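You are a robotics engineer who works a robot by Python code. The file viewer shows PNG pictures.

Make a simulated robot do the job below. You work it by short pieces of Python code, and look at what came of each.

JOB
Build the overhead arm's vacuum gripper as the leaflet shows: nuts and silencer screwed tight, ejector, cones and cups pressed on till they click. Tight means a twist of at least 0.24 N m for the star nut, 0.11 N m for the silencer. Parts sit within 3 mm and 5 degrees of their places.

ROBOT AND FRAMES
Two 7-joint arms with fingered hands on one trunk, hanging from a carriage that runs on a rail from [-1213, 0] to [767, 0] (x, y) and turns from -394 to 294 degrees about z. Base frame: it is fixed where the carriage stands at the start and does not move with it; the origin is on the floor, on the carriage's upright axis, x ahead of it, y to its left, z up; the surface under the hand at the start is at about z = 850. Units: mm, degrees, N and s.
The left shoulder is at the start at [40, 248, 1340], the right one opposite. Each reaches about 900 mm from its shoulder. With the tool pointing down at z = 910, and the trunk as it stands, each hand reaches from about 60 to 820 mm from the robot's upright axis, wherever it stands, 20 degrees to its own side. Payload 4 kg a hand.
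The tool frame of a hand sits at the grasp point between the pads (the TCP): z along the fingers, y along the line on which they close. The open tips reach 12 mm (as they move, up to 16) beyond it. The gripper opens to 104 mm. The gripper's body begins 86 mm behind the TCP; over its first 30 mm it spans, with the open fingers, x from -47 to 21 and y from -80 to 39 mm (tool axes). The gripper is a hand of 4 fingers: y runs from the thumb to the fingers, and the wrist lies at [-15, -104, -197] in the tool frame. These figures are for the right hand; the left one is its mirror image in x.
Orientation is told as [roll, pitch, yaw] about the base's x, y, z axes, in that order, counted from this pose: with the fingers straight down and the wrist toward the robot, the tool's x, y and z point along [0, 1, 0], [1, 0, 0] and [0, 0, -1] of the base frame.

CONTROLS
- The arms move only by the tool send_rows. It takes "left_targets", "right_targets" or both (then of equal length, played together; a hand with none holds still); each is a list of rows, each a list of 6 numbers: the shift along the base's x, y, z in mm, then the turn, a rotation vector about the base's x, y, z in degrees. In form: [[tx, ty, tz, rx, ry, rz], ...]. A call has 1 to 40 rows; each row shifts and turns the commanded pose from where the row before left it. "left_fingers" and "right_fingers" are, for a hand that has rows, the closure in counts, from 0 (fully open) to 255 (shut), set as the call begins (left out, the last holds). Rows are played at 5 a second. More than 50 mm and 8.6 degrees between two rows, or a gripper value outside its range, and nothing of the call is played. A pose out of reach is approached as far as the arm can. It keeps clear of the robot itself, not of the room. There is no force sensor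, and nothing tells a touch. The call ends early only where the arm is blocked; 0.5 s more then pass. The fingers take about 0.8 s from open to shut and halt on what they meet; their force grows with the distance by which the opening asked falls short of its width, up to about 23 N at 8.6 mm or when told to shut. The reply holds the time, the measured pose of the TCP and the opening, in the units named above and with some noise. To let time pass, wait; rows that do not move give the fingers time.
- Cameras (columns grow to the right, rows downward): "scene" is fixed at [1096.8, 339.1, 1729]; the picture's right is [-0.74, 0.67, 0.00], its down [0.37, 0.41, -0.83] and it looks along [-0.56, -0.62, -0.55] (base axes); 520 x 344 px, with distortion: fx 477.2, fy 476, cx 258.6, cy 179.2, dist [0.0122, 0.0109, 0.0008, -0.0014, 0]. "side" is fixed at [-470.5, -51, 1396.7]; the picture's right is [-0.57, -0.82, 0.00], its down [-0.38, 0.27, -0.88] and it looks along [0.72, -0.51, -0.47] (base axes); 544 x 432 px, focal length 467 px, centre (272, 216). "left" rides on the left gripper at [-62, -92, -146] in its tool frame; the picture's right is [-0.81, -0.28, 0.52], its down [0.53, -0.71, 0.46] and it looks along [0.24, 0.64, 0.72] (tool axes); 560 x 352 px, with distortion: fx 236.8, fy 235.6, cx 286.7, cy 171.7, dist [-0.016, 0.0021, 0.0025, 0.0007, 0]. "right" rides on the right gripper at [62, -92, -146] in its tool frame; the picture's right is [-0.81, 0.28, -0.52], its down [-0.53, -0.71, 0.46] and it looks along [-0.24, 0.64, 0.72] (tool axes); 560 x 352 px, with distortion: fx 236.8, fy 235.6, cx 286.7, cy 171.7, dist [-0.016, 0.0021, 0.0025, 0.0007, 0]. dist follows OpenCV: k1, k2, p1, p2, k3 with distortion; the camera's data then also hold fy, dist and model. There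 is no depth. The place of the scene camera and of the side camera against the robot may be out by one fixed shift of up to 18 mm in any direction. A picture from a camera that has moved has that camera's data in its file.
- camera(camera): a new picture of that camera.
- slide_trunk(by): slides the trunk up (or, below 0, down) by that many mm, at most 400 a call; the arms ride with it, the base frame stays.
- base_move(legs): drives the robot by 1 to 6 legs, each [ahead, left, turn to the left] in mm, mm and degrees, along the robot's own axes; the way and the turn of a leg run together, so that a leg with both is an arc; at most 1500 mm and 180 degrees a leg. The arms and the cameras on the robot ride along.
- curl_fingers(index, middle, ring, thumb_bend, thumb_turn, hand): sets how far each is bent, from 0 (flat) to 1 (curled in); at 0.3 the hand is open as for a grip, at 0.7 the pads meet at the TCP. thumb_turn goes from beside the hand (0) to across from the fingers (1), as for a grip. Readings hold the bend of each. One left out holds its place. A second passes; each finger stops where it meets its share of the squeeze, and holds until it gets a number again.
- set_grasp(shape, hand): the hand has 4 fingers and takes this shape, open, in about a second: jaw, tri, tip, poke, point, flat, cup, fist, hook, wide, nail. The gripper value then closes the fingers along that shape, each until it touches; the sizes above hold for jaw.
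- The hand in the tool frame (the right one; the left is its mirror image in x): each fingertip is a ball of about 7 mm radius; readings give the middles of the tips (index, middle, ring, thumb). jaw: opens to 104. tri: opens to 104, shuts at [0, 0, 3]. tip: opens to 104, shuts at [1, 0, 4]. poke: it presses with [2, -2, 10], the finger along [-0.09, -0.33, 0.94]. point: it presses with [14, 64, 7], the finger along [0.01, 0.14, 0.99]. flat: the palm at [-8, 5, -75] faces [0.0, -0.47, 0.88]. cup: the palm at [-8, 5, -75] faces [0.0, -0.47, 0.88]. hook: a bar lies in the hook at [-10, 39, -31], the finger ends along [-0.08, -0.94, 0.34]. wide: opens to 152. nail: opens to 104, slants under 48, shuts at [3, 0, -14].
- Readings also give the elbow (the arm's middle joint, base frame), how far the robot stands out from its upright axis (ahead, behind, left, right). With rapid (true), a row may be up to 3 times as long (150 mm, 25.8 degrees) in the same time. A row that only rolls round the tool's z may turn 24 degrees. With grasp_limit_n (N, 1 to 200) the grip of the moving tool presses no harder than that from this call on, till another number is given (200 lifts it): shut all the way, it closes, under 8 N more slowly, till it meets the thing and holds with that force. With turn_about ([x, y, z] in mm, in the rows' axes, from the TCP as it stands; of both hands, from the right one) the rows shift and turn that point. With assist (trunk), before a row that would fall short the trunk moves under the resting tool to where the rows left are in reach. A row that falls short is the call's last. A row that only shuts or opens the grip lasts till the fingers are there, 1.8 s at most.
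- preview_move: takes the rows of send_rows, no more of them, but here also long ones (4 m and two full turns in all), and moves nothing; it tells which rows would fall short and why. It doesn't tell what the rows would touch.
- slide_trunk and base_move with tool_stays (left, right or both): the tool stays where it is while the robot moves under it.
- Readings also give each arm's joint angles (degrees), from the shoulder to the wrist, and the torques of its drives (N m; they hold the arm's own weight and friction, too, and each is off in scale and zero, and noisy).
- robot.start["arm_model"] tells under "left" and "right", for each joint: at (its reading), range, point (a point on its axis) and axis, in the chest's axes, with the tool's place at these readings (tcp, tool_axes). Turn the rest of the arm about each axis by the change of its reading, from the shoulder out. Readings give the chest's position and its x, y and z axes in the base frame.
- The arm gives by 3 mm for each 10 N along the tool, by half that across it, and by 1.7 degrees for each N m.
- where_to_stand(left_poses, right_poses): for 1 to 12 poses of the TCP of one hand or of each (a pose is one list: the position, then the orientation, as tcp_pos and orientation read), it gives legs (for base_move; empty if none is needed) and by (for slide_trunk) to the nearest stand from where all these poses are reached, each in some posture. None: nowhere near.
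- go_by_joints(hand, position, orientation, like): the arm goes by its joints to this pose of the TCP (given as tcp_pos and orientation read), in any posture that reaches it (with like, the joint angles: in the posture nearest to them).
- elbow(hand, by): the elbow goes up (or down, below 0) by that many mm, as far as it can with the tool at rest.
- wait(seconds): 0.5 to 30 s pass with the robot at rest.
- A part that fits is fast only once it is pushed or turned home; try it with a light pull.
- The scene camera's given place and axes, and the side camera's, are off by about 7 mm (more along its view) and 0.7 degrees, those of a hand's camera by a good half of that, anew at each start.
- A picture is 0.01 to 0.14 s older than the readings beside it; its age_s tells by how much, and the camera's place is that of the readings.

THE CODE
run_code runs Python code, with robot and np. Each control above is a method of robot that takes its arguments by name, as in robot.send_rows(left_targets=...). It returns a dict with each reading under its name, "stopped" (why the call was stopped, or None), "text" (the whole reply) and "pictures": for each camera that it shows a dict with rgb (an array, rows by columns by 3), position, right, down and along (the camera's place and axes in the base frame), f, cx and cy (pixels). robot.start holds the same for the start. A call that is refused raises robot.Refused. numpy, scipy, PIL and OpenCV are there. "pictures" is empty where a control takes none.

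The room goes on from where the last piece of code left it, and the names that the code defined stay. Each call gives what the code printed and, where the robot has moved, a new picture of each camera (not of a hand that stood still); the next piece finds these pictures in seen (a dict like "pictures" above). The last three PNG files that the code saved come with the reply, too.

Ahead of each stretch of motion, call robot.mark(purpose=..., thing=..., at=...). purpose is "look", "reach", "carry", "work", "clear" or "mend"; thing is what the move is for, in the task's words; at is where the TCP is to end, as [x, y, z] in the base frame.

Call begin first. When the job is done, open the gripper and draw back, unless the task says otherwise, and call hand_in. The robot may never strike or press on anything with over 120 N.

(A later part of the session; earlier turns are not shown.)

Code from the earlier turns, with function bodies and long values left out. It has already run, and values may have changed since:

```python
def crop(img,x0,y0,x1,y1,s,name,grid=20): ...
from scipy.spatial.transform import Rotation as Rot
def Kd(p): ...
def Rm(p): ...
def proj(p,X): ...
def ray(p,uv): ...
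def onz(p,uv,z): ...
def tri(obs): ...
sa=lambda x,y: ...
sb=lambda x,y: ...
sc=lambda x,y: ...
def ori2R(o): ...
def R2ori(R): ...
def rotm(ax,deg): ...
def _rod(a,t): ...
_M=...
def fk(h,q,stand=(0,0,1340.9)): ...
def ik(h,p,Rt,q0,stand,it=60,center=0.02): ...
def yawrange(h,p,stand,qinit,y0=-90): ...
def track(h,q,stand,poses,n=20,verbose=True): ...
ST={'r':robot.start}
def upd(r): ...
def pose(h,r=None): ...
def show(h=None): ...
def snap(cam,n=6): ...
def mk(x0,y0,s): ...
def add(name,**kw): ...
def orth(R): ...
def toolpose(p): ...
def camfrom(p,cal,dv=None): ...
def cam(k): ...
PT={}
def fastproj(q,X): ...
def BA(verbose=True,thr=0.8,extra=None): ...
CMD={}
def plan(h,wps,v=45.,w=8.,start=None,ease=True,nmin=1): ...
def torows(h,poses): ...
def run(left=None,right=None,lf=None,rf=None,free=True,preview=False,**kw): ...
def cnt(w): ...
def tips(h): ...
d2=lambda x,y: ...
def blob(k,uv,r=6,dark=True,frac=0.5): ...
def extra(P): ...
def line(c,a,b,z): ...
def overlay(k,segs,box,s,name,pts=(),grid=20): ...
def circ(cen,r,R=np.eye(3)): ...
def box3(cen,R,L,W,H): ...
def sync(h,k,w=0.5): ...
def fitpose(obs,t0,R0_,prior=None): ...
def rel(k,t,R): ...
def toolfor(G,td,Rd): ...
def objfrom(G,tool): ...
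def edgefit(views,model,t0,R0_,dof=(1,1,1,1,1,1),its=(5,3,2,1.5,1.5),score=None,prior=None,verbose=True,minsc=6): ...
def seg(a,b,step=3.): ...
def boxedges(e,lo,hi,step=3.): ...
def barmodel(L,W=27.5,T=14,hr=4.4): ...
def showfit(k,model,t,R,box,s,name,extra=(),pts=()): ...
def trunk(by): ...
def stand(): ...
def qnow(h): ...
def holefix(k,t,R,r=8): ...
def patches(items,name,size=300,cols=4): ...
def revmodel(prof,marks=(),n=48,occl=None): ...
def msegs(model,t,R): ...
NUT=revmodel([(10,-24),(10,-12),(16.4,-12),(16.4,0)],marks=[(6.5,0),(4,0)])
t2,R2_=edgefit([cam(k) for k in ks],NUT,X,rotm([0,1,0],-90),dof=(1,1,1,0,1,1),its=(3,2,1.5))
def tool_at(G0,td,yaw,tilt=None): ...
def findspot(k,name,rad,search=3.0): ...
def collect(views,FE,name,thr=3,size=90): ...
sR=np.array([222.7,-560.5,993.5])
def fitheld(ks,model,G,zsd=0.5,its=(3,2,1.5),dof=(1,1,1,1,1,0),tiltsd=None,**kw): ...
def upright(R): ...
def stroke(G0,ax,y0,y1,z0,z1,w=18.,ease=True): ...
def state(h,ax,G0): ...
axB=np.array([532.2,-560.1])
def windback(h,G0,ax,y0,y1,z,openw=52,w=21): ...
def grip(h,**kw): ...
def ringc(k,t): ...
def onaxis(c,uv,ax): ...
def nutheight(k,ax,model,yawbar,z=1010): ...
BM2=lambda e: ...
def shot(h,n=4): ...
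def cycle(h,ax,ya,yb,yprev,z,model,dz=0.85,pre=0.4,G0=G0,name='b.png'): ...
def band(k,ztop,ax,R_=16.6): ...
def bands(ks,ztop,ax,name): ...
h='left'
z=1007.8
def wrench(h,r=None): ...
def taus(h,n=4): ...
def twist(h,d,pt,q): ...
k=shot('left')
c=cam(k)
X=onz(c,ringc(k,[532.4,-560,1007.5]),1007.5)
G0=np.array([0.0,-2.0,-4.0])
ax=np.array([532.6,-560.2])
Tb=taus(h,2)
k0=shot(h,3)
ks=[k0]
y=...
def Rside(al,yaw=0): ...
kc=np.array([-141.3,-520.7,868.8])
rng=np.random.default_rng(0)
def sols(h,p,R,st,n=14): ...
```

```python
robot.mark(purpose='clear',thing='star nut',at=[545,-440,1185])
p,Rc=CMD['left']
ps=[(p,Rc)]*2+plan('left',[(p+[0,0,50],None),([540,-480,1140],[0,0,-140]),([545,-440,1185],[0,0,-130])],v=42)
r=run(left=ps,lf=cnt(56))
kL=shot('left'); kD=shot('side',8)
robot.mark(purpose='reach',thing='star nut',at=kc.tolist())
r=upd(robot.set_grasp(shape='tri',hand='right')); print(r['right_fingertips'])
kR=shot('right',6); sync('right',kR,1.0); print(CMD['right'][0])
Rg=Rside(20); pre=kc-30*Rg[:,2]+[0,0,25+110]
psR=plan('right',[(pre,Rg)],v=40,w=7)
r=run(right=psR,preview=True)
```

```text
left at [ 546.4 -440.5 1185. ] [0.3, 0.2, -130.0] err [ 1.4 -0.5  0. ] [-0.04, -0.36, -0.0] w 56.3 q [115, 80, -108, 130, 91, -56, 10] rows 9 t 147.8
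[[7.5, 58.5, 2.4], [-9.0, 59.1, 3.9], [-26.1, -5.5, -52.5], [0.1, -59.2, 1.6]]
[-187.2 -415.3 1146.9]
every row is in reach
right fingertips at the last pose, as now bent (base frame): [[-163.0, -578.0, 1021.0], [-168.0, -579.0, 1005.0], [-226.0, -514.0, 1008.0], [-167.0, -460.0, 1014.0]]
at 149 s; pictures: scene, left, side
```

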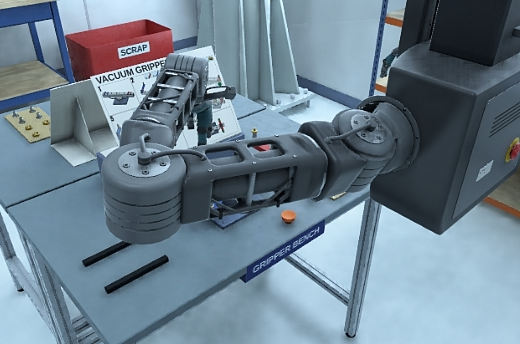

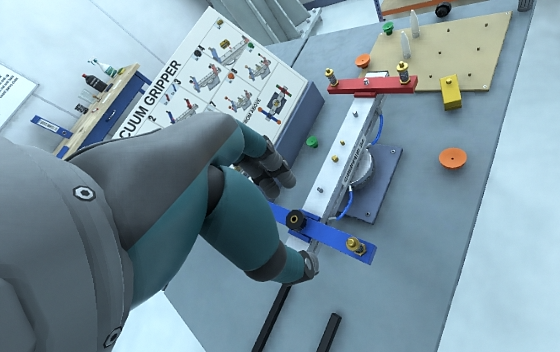

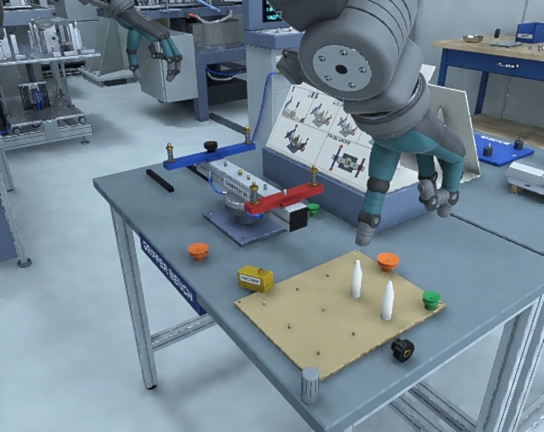

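```python
r=run(right=psR,rf=cnt(54)); print(r['right_fingertips'],r['right_elbow'],r['chest position'])
kR=shot('right',6)
t,R=edgefit([cam(kR)],NUT,t2,R2_,dof=(1,1,0,0,0,1),its=(4,3,2,1.5))
showfit(kR,NUT,t,R,(100,100,400,352),4,'a.png',pts=[PT[k] for k in('bs3','bs2','peg3','peg2','peg4','sil','cone2','green2')]); print(cam(kR)['tool'][0]-CMD['right'][0])
```

```text
right at [-167.8 -520.  1015.6] [69.9, -0.1, -90.1] err [1.7 0.7 1.5] [-0.1, 0.1, -0.1] w 53.6 q [17, 66, -31, 60, -22, 64, 150] rows 12 t 152.4
[[8.6, 33.9, 4.2], [-9.1, 33.6, 3.5], [-24.4, -6.9, -55.2], [-0.1, -34.8, 3.6]] [-239.2, -115.3, 1207.1] [299.1, 0.1, 1338.2]
fit [-146.27, -520.85, 864.5] [179.2, -88.5, 177.8] n 207 med 0.3 sd [0.06, 0.07, 0.54]
[1.  0.5 1.4]
at 152 s; pictures: scene, right, side, a.png
```

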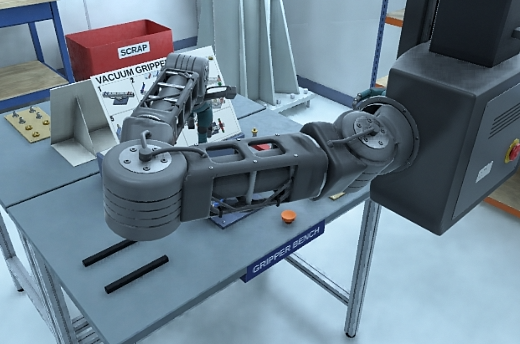

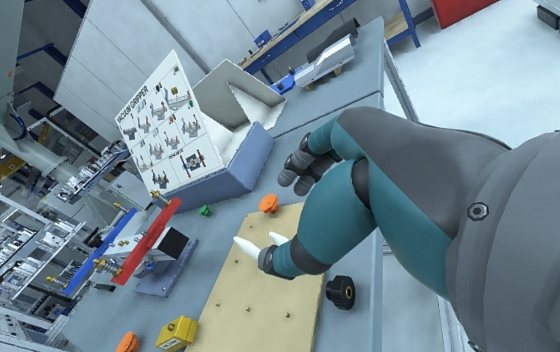

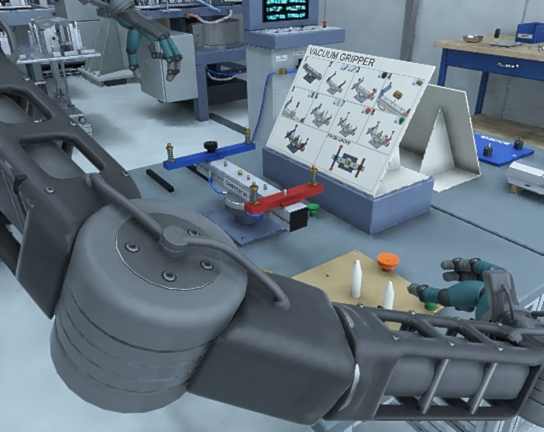

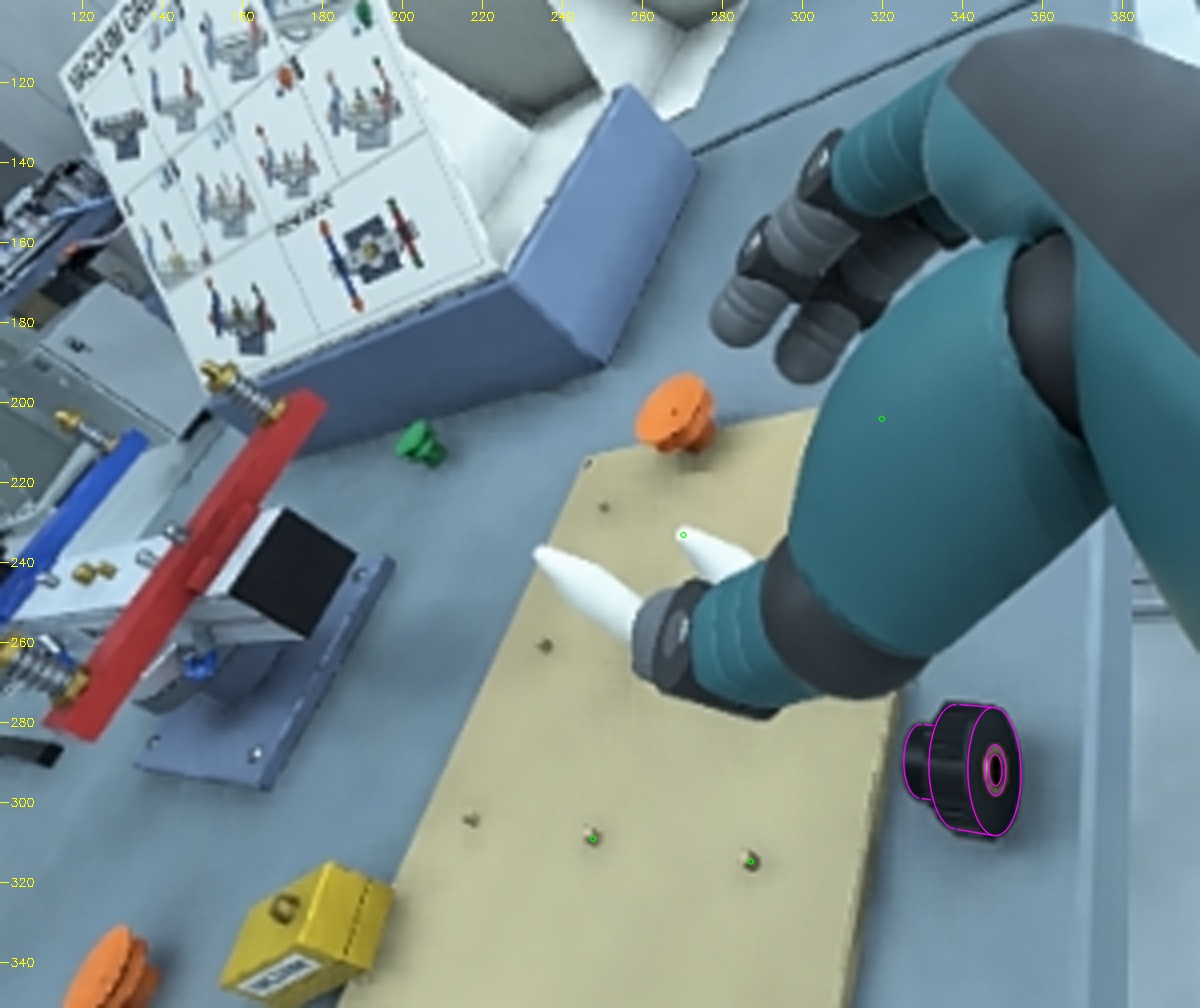

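```python
m=mk(100,100,4); kA=kR
for n_,uv in (('peg3',(750,858)),('peg2',(591,834)),('peg1',(470,818)),('peg0',(544,644)),('cone1',(540,552)),('cone2',(683,532)),('orange2',(674,411)),('bs1',(588,463)),('plinthBR',(605,366)),('screw2',(255,753)),('capTB',(286,506)),('capTF',(231,595)),('capBF',(305,640))): add(n_,**{kA:m(*uv)})
sync('right',kR,0.8)
r=trunk(-110)
kR=shot('right',6)
t,R=edgefit([cam(kR),cam(kA),cam('D0'),cam('R2')],NUT,t,R,dof=(1,1,1,0,1,1),its=(3,2,1.5)); print(R[:,2].round(3).tolist())
showfit(kR,NUT,t,R,(100,60,400,352),4,'a.png',pts=[PT[k] for k in('bs3','bs2','peg3','peg2','peg4','sil','cone2','green2')]); print(cam(kR)['tool'][0]-CMD['right'][0])
```

```text
left [544.9, -440.8, 1076.7] [0.2, 0.2, -130.1] err [-0.1 -0.8  1.7]
right [-168.7, -521.0, 905.0] [70.0, -0.1, -90.2] err [-0.  -0.7 -0.2]
[299.8, 0.1, 1229.6] 154.3
fit [-147.13, -520.3, 866.42] [-14.3, -89.8, 11.5] n 657 med 0.39 sd [0.07, 0.08, 0.11, 0.24, 0.25]
[-0.999, 0.05, 0.004]
[-0.1 -0.6  0.1]
at 154 s; pictures: scene, right, left, side, a.png
```

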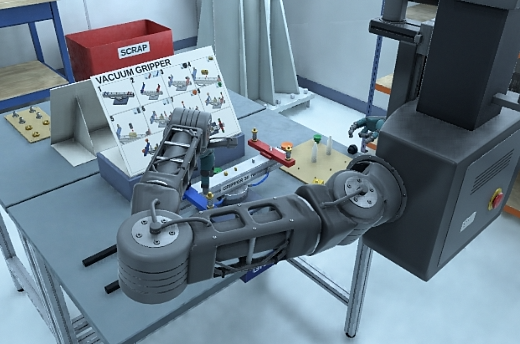

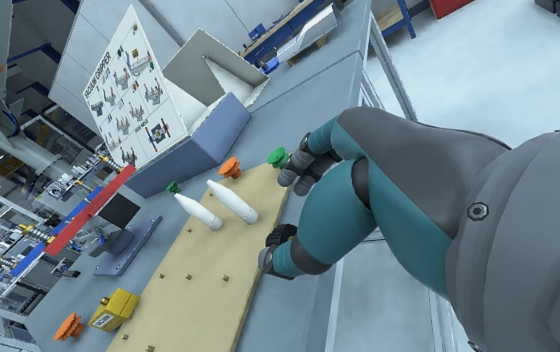

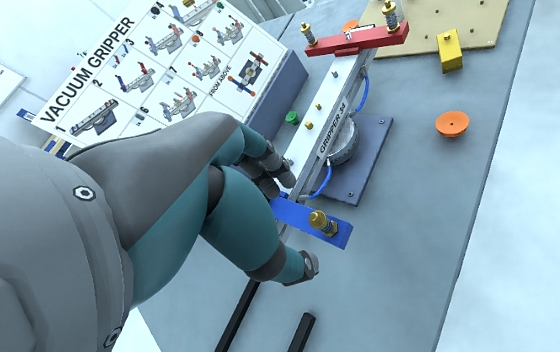

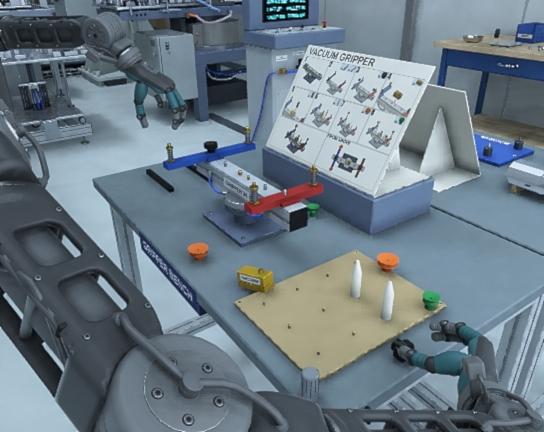

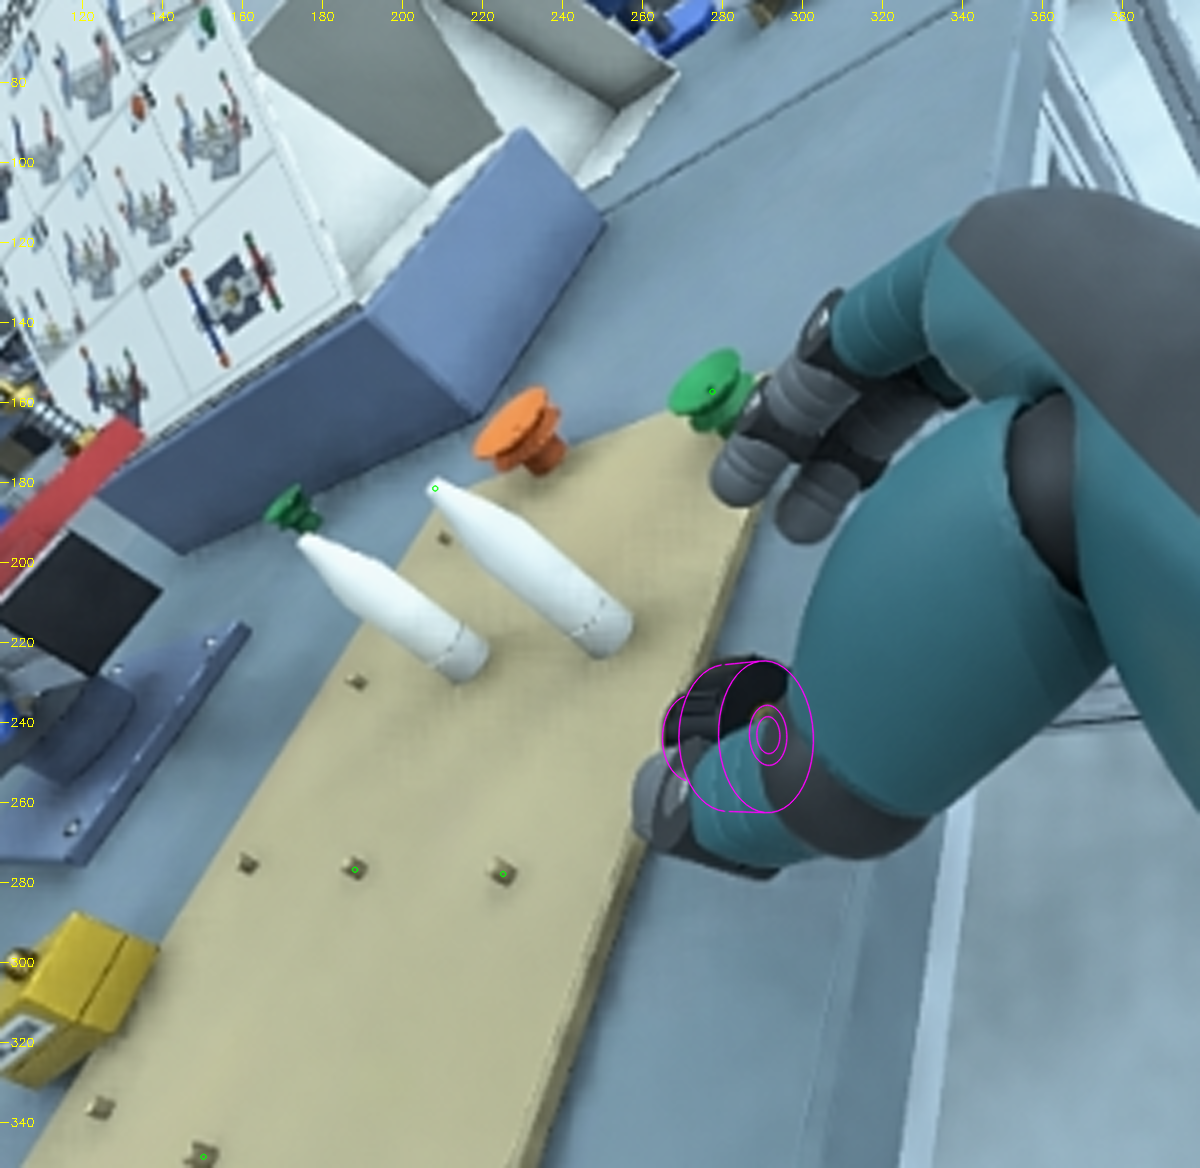

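```python
m=mk(100,60,4)
for n_,uv in (('peg3',(503,871)),('peg2',(355,866)),('peg1',(247,863)),('peg0',(357,681)),('peg4',(202,1153)),('peg5',(100,1106)),('cone1',(303,540)),('cone2',(434,487)),('green2',(711,391)),('plinthBR',(478,417)),('screw2',(72,828)),('capTB',(70,531))): add(n_,**{kR:m(*uv)})
sync('right',kR,0.7); tN,RN=t.copy(),R.copy()
Rg=Rside(20,-2.3); g=np.array([-141.1,-520.6,869.3])-[3.8,0,0]+1.5*Rg[:,1]
ps=plan('right',[(g-14*Rg[:,2]+[0,0,7],Rg),(g,Rg)],v=12)
r=run(right=ps,preview=True)
if 'every row' in r['text']:
    robot.mark(purpose='reach',thing='star nut',at=g.tolist())
    r=run(right=ps); print(r['right_fingertips']); k1=shot('right',4)
    t,R=edgefit([cam(k1)],NUT,tN,RN,dof=(1,1,0,0,0,1),its=(3,2,1.5)); print(rel(k1,t+R@[0,0,-6],R)[0])
    showfit(k1,NUT,tN,RN,(220,150,360,280),7,'a.png')
```

```text
every row is in reach
right fingertips at the last pose, as now bent (base frame): [[-139.0, -556.0, 876.0], [-145.0, -556.0, 859.0], [-205.0, -513.0, 864.0], [-141.0, -487.0, 868.0]]
right at [-144.6 -521.8  867.9] [70.0, 0.0, -92.1] err [ 0.4  0.3 -1.4] [0.0, 0.0, 0.2] w 53.6 q [14, 63, -31, 61, -21, 59, 147] rows 6 t 155.9
[[8.6, 33.9, 4.2], [-9.1, 33.6, 3.5], [-24.4, -6.9, -55.2], [-0.1, -34.8, 3.6]]
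fit [-147.57, -520.33, 866.42] [-14.3, -89.8, 13.2] n 186 med 0.35 sd [0.06, 0.07, 0.33]
[-0.4 -1.   3.7]
at 156 s; pictures: scene, right, side, a.png
```

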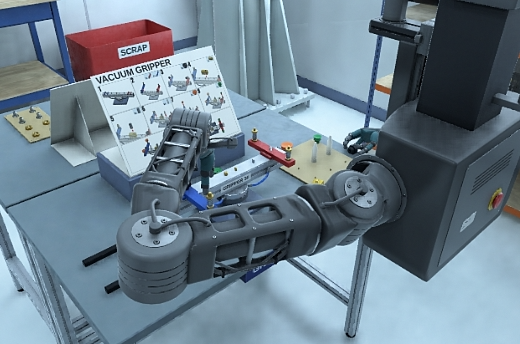

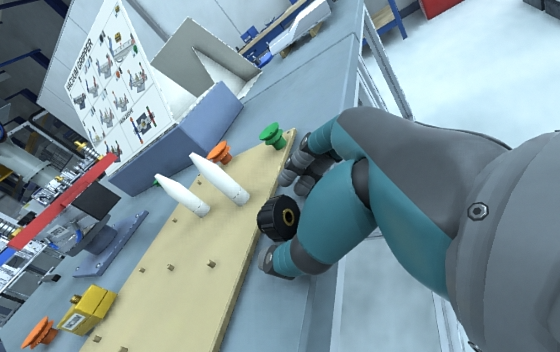

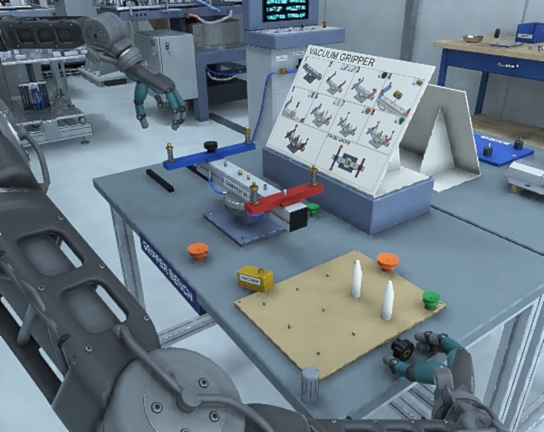

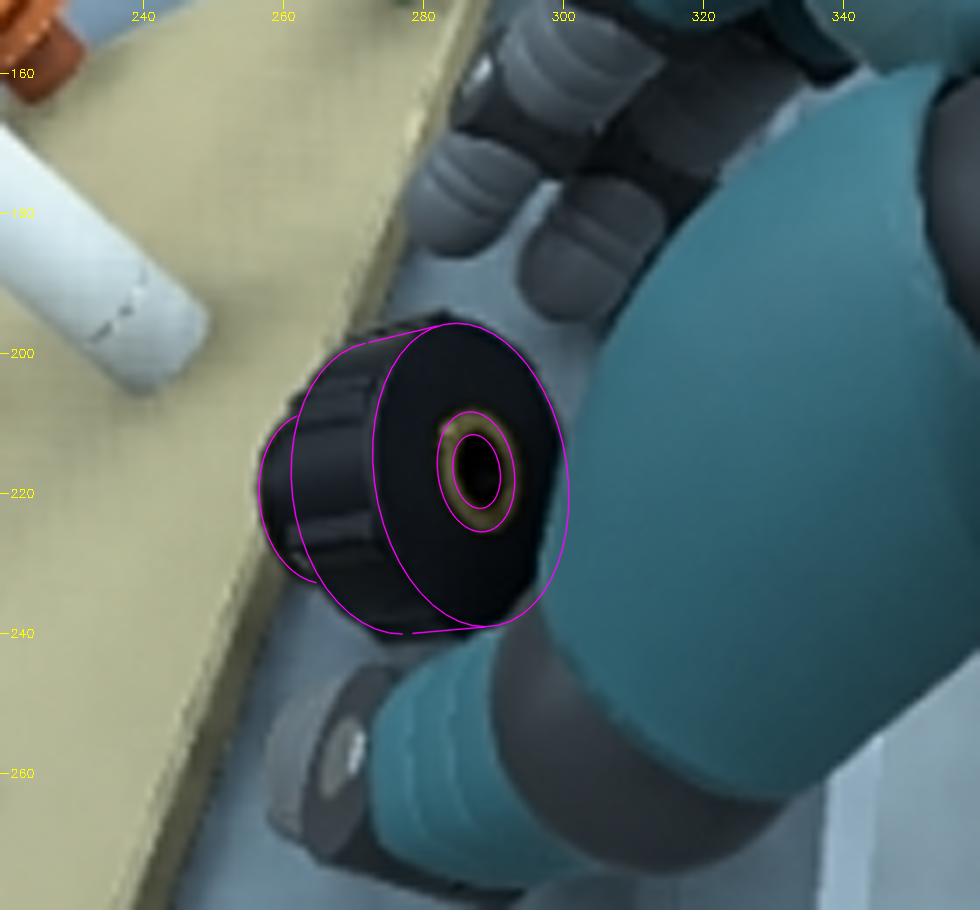

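```python
sync('right',k1,0.6)
r=grip('right'); print(r['right_fingertips']); k2=shot('right',4)
G=rel(k1,t,R)
t,R,G=fitheld([k2],NUT,G,zsd=1.0,dof=(1,1,1,1,1,1),its=(4,3,2,1.5))
robot.mark(purpose='carry',thing='star nut',at=[222,-560,1020])
p,Rc=CMD['right']
r=run(right=plan('right',[(p+[-6,0,40],None)],v=18)); print(r['right_fingertips']); k3=shot('right',6); k4=shot('side',8)
t,R,G=fitheld([k3,k4],NUT,G,zsd=1.0,dof=(1,1,1,1,1,1),its=(4,3,2,1.5))
patches([(k,t-10*R[:,2],32,msegs(NUT,t,R)) for k in (k3,k4)]+[(k,t-10*R[:,2],32,[]) for k in (k3,k4)],'b.png',size=400,cols=4)
```

```text
right at [-144.5 -522.1  868.2] [70.0, 0.0, -92.1] err [ 0.4 -0.5 -0.3] [0.02, 0.02, 0.05] w 28.0 q [14, 63, -31, 61, -21, 59, 147] rows 1 t 157.4
[[8.3, 18.7, 3.6], [-9.0, 19.4, 2.6], [-24.9, -6.3, -58.3], [0.2, -22.1, 1.4]]
fit [-148.04, -521.96, 866.87] [-27.7, -89.2, 27.0] n 185 med 0.28 sd [0.2, 0.17, 0.18, 9.45, 0.35, 0.37]
in tool [-2.4  0.5 -2.5] axis deg [-18.9   1.3]
right at [-150.4 -522.1  908.7] [69.9, 0.0, -92.1] err [ 0.5 -0.5  0.2] [0.02, 0.12, 0.05] w 24.2 q [12, 69, -30, 67, -18, 57, 150] rows 4 t 158.6
[[8.3, 18.7, 3.6], [-9.0, 19.4, 2.6], [-26.3, -5.3, -65.3], [-0.2, -21.8, 2.3]]
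fit [-154.65, -521.95, 908.69] [-31.2, -85.9, 30.2] n 392 med 0.47 sd [0.2, 0.18, 0.2, 10.02, 0.32, 0.65]
in tool [-1.8 -0.3 -4.3] axis deg [-16.3   1. ]
at 159 s; pictures: scene, right, side, b.png
```

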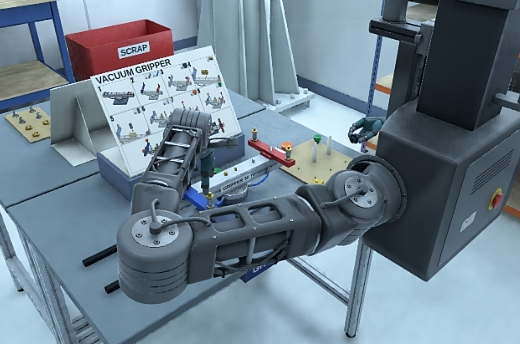

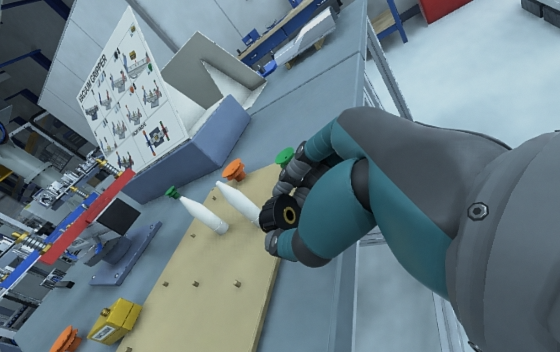

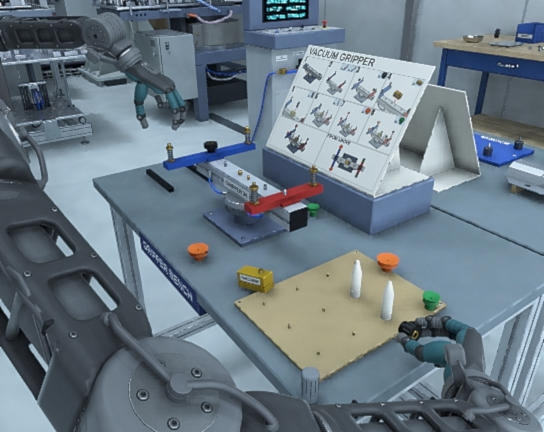

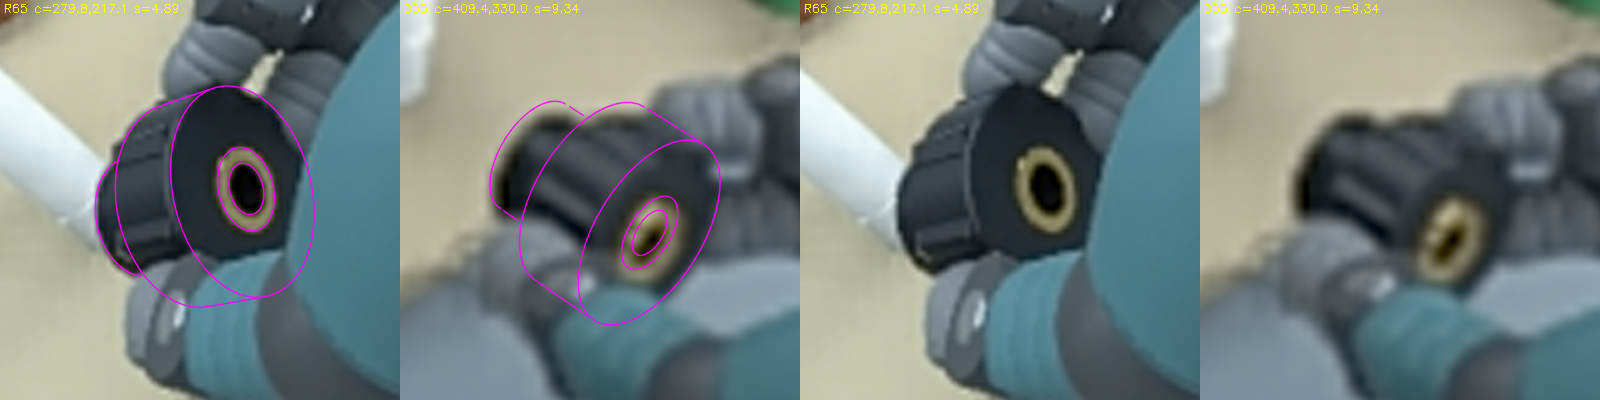

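```python
sync('right',k3,0.5)
def align(a,b):
    a=np.array(a,float)/np.linalg.norm(a); b=np.array(b,float); c_=np.cross(a,b); s=np.linalg.norm(c_)
    return np.eye(3) if s<1e-9 else Rot.from_rotvec(c_/s*np.arctan2(s,a@b)).as_matrix()
Q=align(G[1][:,2],[0,0,-1])
r=trunk(110)
for y0 in (30,10,-10):
    ps=plan('right',[([-60,-535,1075],rotm([0,0,1],15)@rotm([0,1,0],40)@CMD['right'][1]),tool_at(G[0],[120,-555,1080],y0-35,Q),tool_at(G[0],[sR[0],sR[1],1046],y0,Q)],v=40)
    ps2=plan('right',[tool_at(G[0],[sR[0],sR[1],1012],y,Q) for y in (y0,y0-90,y0-180)],start=ps[-1],w=16,ease=False)
    print(y0,len(ps),len(ps2)); r=run(right=ps+ps2,preview=True)
```

```text
left [544.6, -441.0, 1184.7] [0.2, 0.2, -130.1] err [-0.4 -1.  -0.3]
right [-150.3, -522.1, 1018.5] [70.0, 0.0, -92.1] err [ 0.2 -0.1 -0.2]
[299.0, -0.6, 1335.7] 160.6
30 22 13
right hand would fall short: row 29, 30, 31, 32, 33, 34, 35 (row 29: joint 5, 7 at its end (1 is at the shoulder); short by 1.0 mm and 12.0 degrees; another posture of the arm reaches the last pose; with assist the robot looks for a place from which the rows are in reach)
right fingertips at the last pose, as now bent (base frame): [[210.0, -577.0, 1001.0], [202.0, -563.0, 1007.0], [225.0, -553.0, 1077.0], [241.0, -550.0, 1004.0]]
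10 20 13
right hand would fall short: row 25, 26, 27, 28, 29, 30, 31, 32, 33 (row 25: joint 5, 7 at its end (1 is at the shoulder); short by 1.0 mm and 3.0 degrees; another posture of the arm reaches the last pose; with assist the robot looks for a place from which the rows are in reach)
right fingertips at the last pose, as now bent (base frame): [[205.0, -572.0, 1001.0], [202.0, -555.0, 1007.0], [228.0, -554.0, 1077.0], [244.0, -556.0, 1004.0]]
-10 19 13
right hand would fall short: row 9, 10, 11, 12, 13, 14, 15, 16, 21, 22, 23, 24, 25, 26, 27, 28, 29, 30, 31, 32 (row 9: joint 3, 7 at its end (1 is at the shoulder); short by 18.0 mm and 5.0 degrees; another posture of the arm reaches the last pose; with assist the robot looks for a place from which the rows are in reach)
right fingertips at the last pose, as now bent (base frame): [[202.0, -565.0, 1001.0], [205.0, -548.0, 1007.0], [230.0, -556.0, 1077.0], [244.0, -564.0, 1004.0]]
at 161 s; pictures: scene, right, left, side
```

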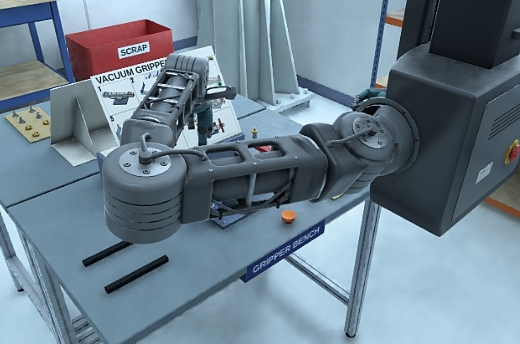

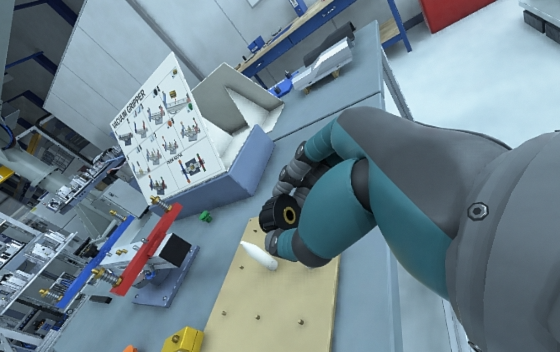

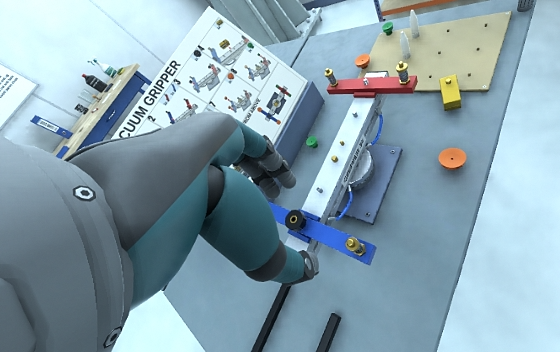

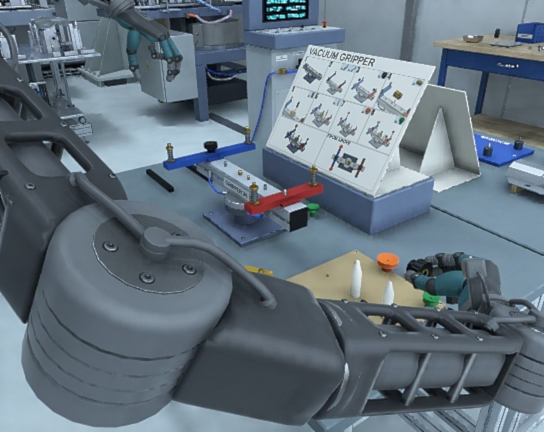

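```python
st=stand(); q0=qnow('right')
pT,RT=tool_at(G[0],[sR[0]-10,sR[1],1085],40,Q)
q1,e=ik('right',pT,RT,[60,30,-75,85,70,-70,-10],st,120); print(np.round(q1),e,pT,R2ori(RT))
for s in np.linspace(0,1,11):
    p,R_,pts,_=fk('right',q0+(q1-q0)*s,st); print(round(s,1),p,np.round(R2ori(R_)),'wrist',pts[5],'elbow',pts[3])
q=q1
for y in range(40,-200,-30):
    p,R_=tool_at(G[0],[sR[0],sR[1],1012],y,Q); q,e=ik('right',p,R_,q,st,40); print(y,round(e,1),np.round(q))
```

```text
[ 62.  32. -57.  79. 102. -86. -94.] 5.120963328976082e-13 [ 212.7 -559.9 1080.4] [-16.5  -1.   40.1]
0.0 [-150.5 -522.3 1017.5] [ 70.  -0. -92.] wrist [-337.  -410.8 1070.7] elbow [-244.9 -101.1 1212.5]
0.1 [-144.4 -592.9 1033.5] [  64.  -20. -101.] wrist [-301.6 -437.3 1066.8] elbow [-235.  -116.7 1198.2]
0.2 [-144.9 -653.  1041.5] [  55.  -33. -108.] wrist [-263.2 -465.1 1068.7] elbow [-223.7 -134.8 1186.5]
0.3 [-142.  -697.9 1036.4] [  43.  -39. -110.] wrist [-222.1 -492.9 1076.7] elbow [-211.2 -155.1 1177.9]
0.4 [-125.2 -725.  1020. ] [  26.  -38. -103.] wrist [-178.8 -519.6 1090.7] elbow [-197.4 -176.9 1172.5]
0.5 [ -88.3 -733.4 1000.3] [  9. -31. -90.] wrist [-133.6 -544.1 1110.5] elbow [-182.5 -199.9 1170.7]
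0.6 [ -33.  -723.6  987.3] [ -2. -21. -74.] wrist [ -87.1 -565.1 1135.5] elbow [-166.5 -223.3 1172.6]
0.7 [  33.  -698.   988.5] [ -8. -10. -52.] wrist [ -39.7 -581.7 1165.2] elbow [-149.5 -246.6 1178.3]
0.8 [ 100.4 -660.3 1006.1] [-11.  -2. -25.] wrist [   8.2 -593.  1198.5] elbow [-131.6 -269.3 1187.6]
0.9 [ 161.9 -613.6 1037.9] [-12.   0.   6.] wrist [  56.1 -598.5 1234.5] elbow [-113.  -290.7 1200.4]
1.0 [ 212.7 -559.9 1080.4] [-17.  -1.  40.] wrist [ 103.6 -597.7 1272. ] elbow [ -93.6 -310.4 1216.5]
40 0.0 [ 57.  29. -58.  75.  98. -82. -99.]
10 0.0 [ 50.  37. -56.  92.  84. -64. -65.]
-20 0.0 [ 47.  39. -59. 103.  56. -57. -21.]
-50 0.0 [ 46.  34. -60. 107.  29. -70.  18.]
-80 0.0 [ 47.  25. -62. 103.  14. -90.  44.]
-110 0.0 [  49.   14.  -61.   92.    7. -109.   65.]
-140 0.0 [  76.   11.  -93.   76.   50. -111.  108.]
-170 0.0 [  82.    3. -102.   57.   73. -113.  129.]
at 161 s; pictures: none, as the robot has not moved
```

```python
best=None
for via,yv in (([-70,-520,1070],-90),([0,-540,1070],-100)):
  for y0 in (30,):
    ps=plan('right',[tool_at(G[0],via,yv,Q),tool_at(G[0],[130,-555,1080],-70,Q),tool_at(G[0],[sR[0],sR[1],1065],-20,Q),tool_at(G[0],[sR[0],sR[1],1046],y0,Q)],v=42,w=8.4)
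    ps2=plan('right',[tool_at(G[0],[sR[0],sR[1],1012],y,Q) for y in (y0,y0-90,y0-170)],start=ps[-1],w=24,ease=False)
    print(via,y0,len(ps),len(ps2)); r=run(right=ps+ps2,preview=True)
    if 'every row' in r['text'] and best is None: best=ps
```

```text
[-70, -520, 1070] 30 31 8
right hand would fall short: row 27, 28, 29, 30, 31, 32, 33, 34, 35, 36, 37, 38, 39 (row 27: joint 1, 2 at its end (1 is at the shoulder); short by 3.0 mm and 4.0 degrees; another posture of the arm reaches the last pose; with assist the robot looks for a place from which the rows are in reach)
right fingertips at the last pose, as now bent (base frame): [[213.0, -579.0, 1001.0], [202.0, -566.0, 1007.0], [224.0, -552.0, 1077.0], [239.0, -547.0, 1004.0]]
[0, -540, 1070] 30 28 8
right hand would fall short: row 5, 6, 7, 8, 9, 10, 11, 12, 13, 14, 15, 16, 17, 18, 19, 20, 21, 31, 33, 34, 35, 36 (row 5: joint 7 at its end (1 is at the shoulder); short by 11.0 mm and 6.0 degrees; another posture of the arm reaches the last pose; with assist the robot looks for a place from which the rows are in reach)
right fingertips at the last pose, as now bent (base frame): [[213.0, -579.0, 1001.0], [202.0, -566.0, 1007.0], [224.0, -552.0, 1077.0], [239.0, -546.0, 1004.0]]
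at 161 s; pictures: scene, side
```

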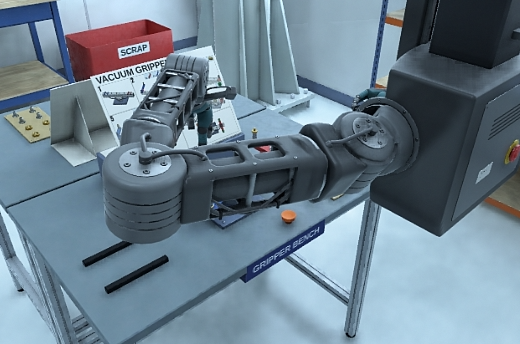

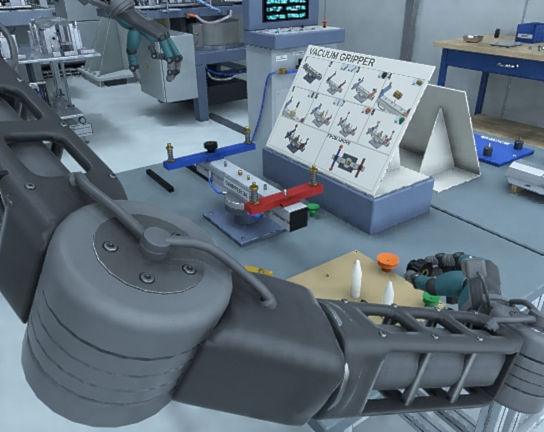

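```python
for tg,y,seed in (([120,-555,1090],-50,[40,45,-60,108,25,-65,30]),([60,-530,1090],-60,[30,55,-50,115,15,-60,40]),([160,-555,1090],-20,[45,45,-60,108,45,-50,-10]),([160,-555,1090],0,[45,55,-65,100,70,-45,-50])):
    pT,RT=tool_at(G[0],tg,y,Q); q1,e=ik('right',pT,RT,seed,st,60,center=0.0); 
    Pp=np.array([fk('right',q0+(q1-q0)*s,st)[0] for s in np.linspace(0,1,21)])
    print(tg,y,np.round(q1),round(e,1),'ymin',Pp[:,1].min().round(),'zmin',Pp[:,2].min().round(),'len',np.linalg.norm(np.diff(Pp,axis=0),axis=1).sum().round())
    print(Pp[::4].round().tolist())
```

```text
[120, -555, 1090] -50 [ 51.  52. -55. 117.  46. -69.  12.] 0.0 ymin -689.0 zmin 1018.0 len 441.0
[[-151.0, -522.0, 1018.0], [-98.0, -618.0, 1058.0], [-49.0, -677.0, 1087.0], [10.0, -687.0, 1093.0], [75.0, -644.0, 1086.0], [121.0, -555.0, 1085.0]]
[60, -530, 1090] -60 [ 43.  61. -48. 123.  44. -71.  20.] 0.0 ymin -674.0 zmin 1018.0 len 400.0
[[-151.0, -522.0, 1018.0], [-105.0, -613.0, 1063.0], [-67.0, -665.0, 1095.0], [-23.0, -669.0, 1101.0], [26.0, -622.0, 1091.0], [61.0, -530.0, 1085.0]]
[160, -555, 1090] -20 [ 55.  51. -57. 110.  70. -60. -24.] 0.0 ymin -700.0 zmin 1018.0 len 489.0
[[-151.0, -522.0, 1018.0], [-104.0, -622.0, 1065.0], [-58.0, -685.0, 1092.0], [7.0, -697.0, 1091.0], [91.0, -651.0, 1082.0], [161.0, -555.0, 1085.0]]
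[160, -555, 1090] 0 [ 58.  50. -59. 102.  89. -62. -53.] 0.0 ymin -712.0 zmin 1018.0 len 517.0
[[-151.0, -522.0, 1018.0], [-118.0, -630.0, 1068.0], [-87.0, -697.0, 1087.0], [-21.0, -708.0, 1075.0], [74.0, -656.0, 1067.0], [160.0, -555.0, 1085.0]]
at 161 s; pictures: none, as the robot has not moved
```

```python
pT,RT=tool_at(G[0],[165,-556,1088],-15,Q); q1,e=ik('right',pT,RT,[55,48,-57,108,70,-60,-28],st,60,center=0.0)
robot.mark(purpose='carry',thing='star nut',at=[222,-560,1020])
r=upd(robot.go_by_joints(hand='right',position=pT.round(1).tolist(),orientation=R2ori(RT).round(2).tolist(),like=q1.round(1).tolist())); show('right'); print(pT,R2ori(RT),r['right_fingertips'])
k1=shot('right',6); CMD['right']=list(cam(k1)['tool'])
t,R,G1=fitheld([k1],NUT,G,zsd=0.5,dof=(1,1,1,1,1,0),its=(4,3,2,1.5))
showfit(k1,NUT,t,R,(100,100,400,352),4,'a.png',extra=[circ(sR,2.7)])
for y0 in (30,):
    ps=plan('right',[tool_at(G[0],[sR[0],sR[1],1046],y0,Q)],v=42,w=8.4)
    ps2=plan('right',[tool_at(G[0],[sR[0],sR[1],1012],y,Q) for y in (y0,y0-90,y0-180)],start=ps[-1],w=16,ease=False)
    print(y0,len(ps),len(ps2)); r=run(right=ps+ps2,preview=True)
```

```text
Traceback (most recent call last):
  File "code79", line 4, in <module>
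    r=upd(robot.go_by_joints(hand='right',position=pT.round(1).tolist(),orientation=R2ori(RT).round(2).tolist(),like=q1.round(1).tolist())); show('right'); print(pT,R2ori(RT),r['right_fingertips'])
          ~~~~~~~~~~~~~~~~~~^^^^^^^^^^^^^^^^^^^^^^^^^^^^^^^^^^^^^^^^^^^^^^^^^^^^^^^^^^^^^^^^^^^^^^^^^^^^^^^^^^^^^^^^^^^^^^^^^^^^^^^^^^^^^^
Refused: it found no way there; nothing moved
at 161 s; pictures: scene, side
```

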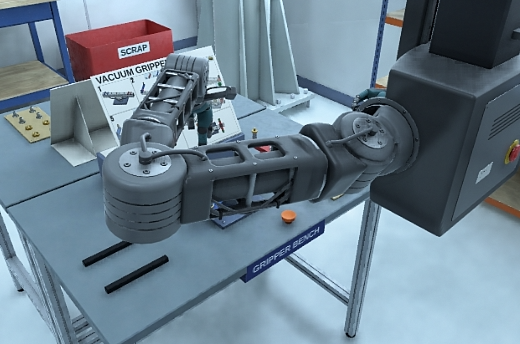

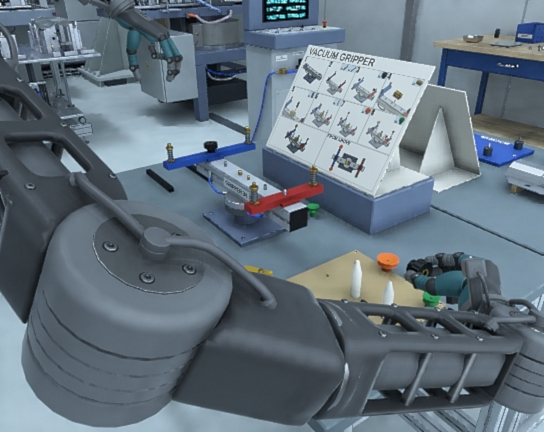

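```python
def resample(poses,start,v=45,w=8.3):
    P_=[start]+list(poses); d=[max(np.linalg.norm(b[0]-a[0])/v,np.degrees(Rot.from_matrix(b[1]@a[1].T).magnitude())/w,1e-6) for a,b in zip(P_[:-1],P_[1:])]
    s=np.r_[0,np.cumsum(d)]; n=int(np.ceil(s[-1]*1.04+1.2)); wts=np.ones(n); wts[0]=0.5; wts[-1]=0.4; out=[]
    for u in np.cumsum(wts)/wts.sum()*s[-1]:
        i=min(np.searchsorted(s,u,side='right')-1,len(d)-1); f=min(1,(u-s[i])/d[i]); a,b=P_[i],P_[i+1]
        out.append((a[0]+(b[0]-a[0])*f,Rot.from_rotvec(f*Rot.from_matrix(b[1]@a[1].T).as_rotvec()).as_matrix()@a[1]))
    return out
pT,RT=tool_at(G[0],[150,-556,1088],-35,Q); q1,e=ik('right',pT,RT,[51,52,-55,117,55,-65,-5],st,60,center=0.0)
cands={}
for mix in (0.3,0.6,1.0):
    raw=[]
    for s in np.linspace(0,1,31)[1:]:
        p,R_,_,_=fk('right',q0+(q1-q0)*s,st); line_=CMD['right'][0]+(pT-CMD['right'][0])*s+[0,0,40*np.sin(np.pi*s)]
        raw.append((line_+(p-line_)*mix,R_))
    raw+=plan('right',[tool_at(G[0],[sR[0],sR[1],1070],5,Q),tool_at(G[0],[sR[0],sR[1],1046],30,Q)],start=raw[-1],v=10,w=3,ease=False)
    ps=resample(raw,CMD['right'])
    ps2=plan('right',[tool_at(G[0],[sR[0],sR[1],1012],y,Q) for y in (30,-60,-150)],start=ps[-1],w=30,ease=False)
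    print(mix,len(ps),len(ps2)); r=run(right=(ps+ps2)[:40],preview=True); cands[mix]=ps
```

```text
0.3 27 7
every row is in reach
right fingertips at the last pose, as now bent (base frame): [[210.0, -577.0, 1001.0], [201.0, -563.0, 1007.0], [225.0, -552.0, 1077.0], [241.0, -549.0, 1004.0]]
0.6 27 7
every row is in reach
right fingertips at the last pose, as now bent (base frame): [[210.0, -577.0, 1001.0], [201.0, -563.0, 1008.0], [225.0, -552.0, 1077.0], [241.0, -549.0, 1004.0]]
1.0 27 7
every row is in reach
right fingertips at the last pose, as now bent (base frame): [[210.0, -577.0, 1001.0], [201.0, -563.0, 1007.0], [225.0, -553.0, 1077.0], [241.0, -550.0, 1004.0]]
at 161 s; pictures: scene, side
```

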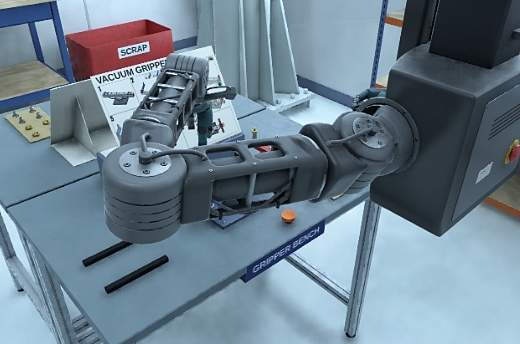

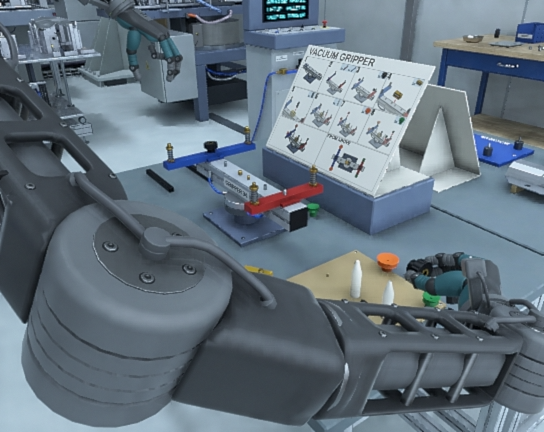

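```python
r=run(right=cands[0.3]); print(r['right_fingertips'],r.get("right joints allow a turn about the tool's z of"))
k1=shot('right',6); kD=shot('side',8); kS=shot('scene',8); kL=shot('left',6)
t,R,G1=fitheld([k1],NUT,G,zsd=0.5,dof=(1,1,1,1,1,0),its=(4,3,2,1.5))
showfit(k1,NUT,t,R,(100,100,400,352),4,'a.png',extra=[circ(sR,2.7),circ(PT['pinR'],3)]+box3([sR[0],sR[1],983.3],rotm([0,0,1],-89.7),179,28,14))
patches([(k,t-[0,0,30],55,lambda c:msegs(NUT,t,R)(c)+[circ(sR,2.7)]) for k in (kD,kS,kL)],'b.png',size=450,cols=3); print(cam(k1)['tool'][0]-CMD['right'][0])
```

```text
right at [ 222.9 -559.3 1041.6] [-16.4, -1.3, 30.0] err [0.1 0.6 0.2] [0.25, -0.23, -0.14] w 23.3 q [65, 36, -70, 83, 105, -70, -88] rows 27 t 166.3
[[9.4, 18.6, 3.1], [-8.3, 18.6, 3.4], [-25.6, -4.1, -64.9], [0.1, -21.4, 3.0]] [180.0, -110.0]
fit [221.07, -558.72, 1046.2] [-0.4, -0.8, 122.2] n 175 med 0.19 sd [0.08, 0.04, 0.06, 0.31, 0.27]
in tool [-0.5 -1.2 -4.3] axis deg [-16.9   0.8]
[-0.2  1.2  0.5]
at 166 s; pictures: scene, right, side, a.png, b.png
```

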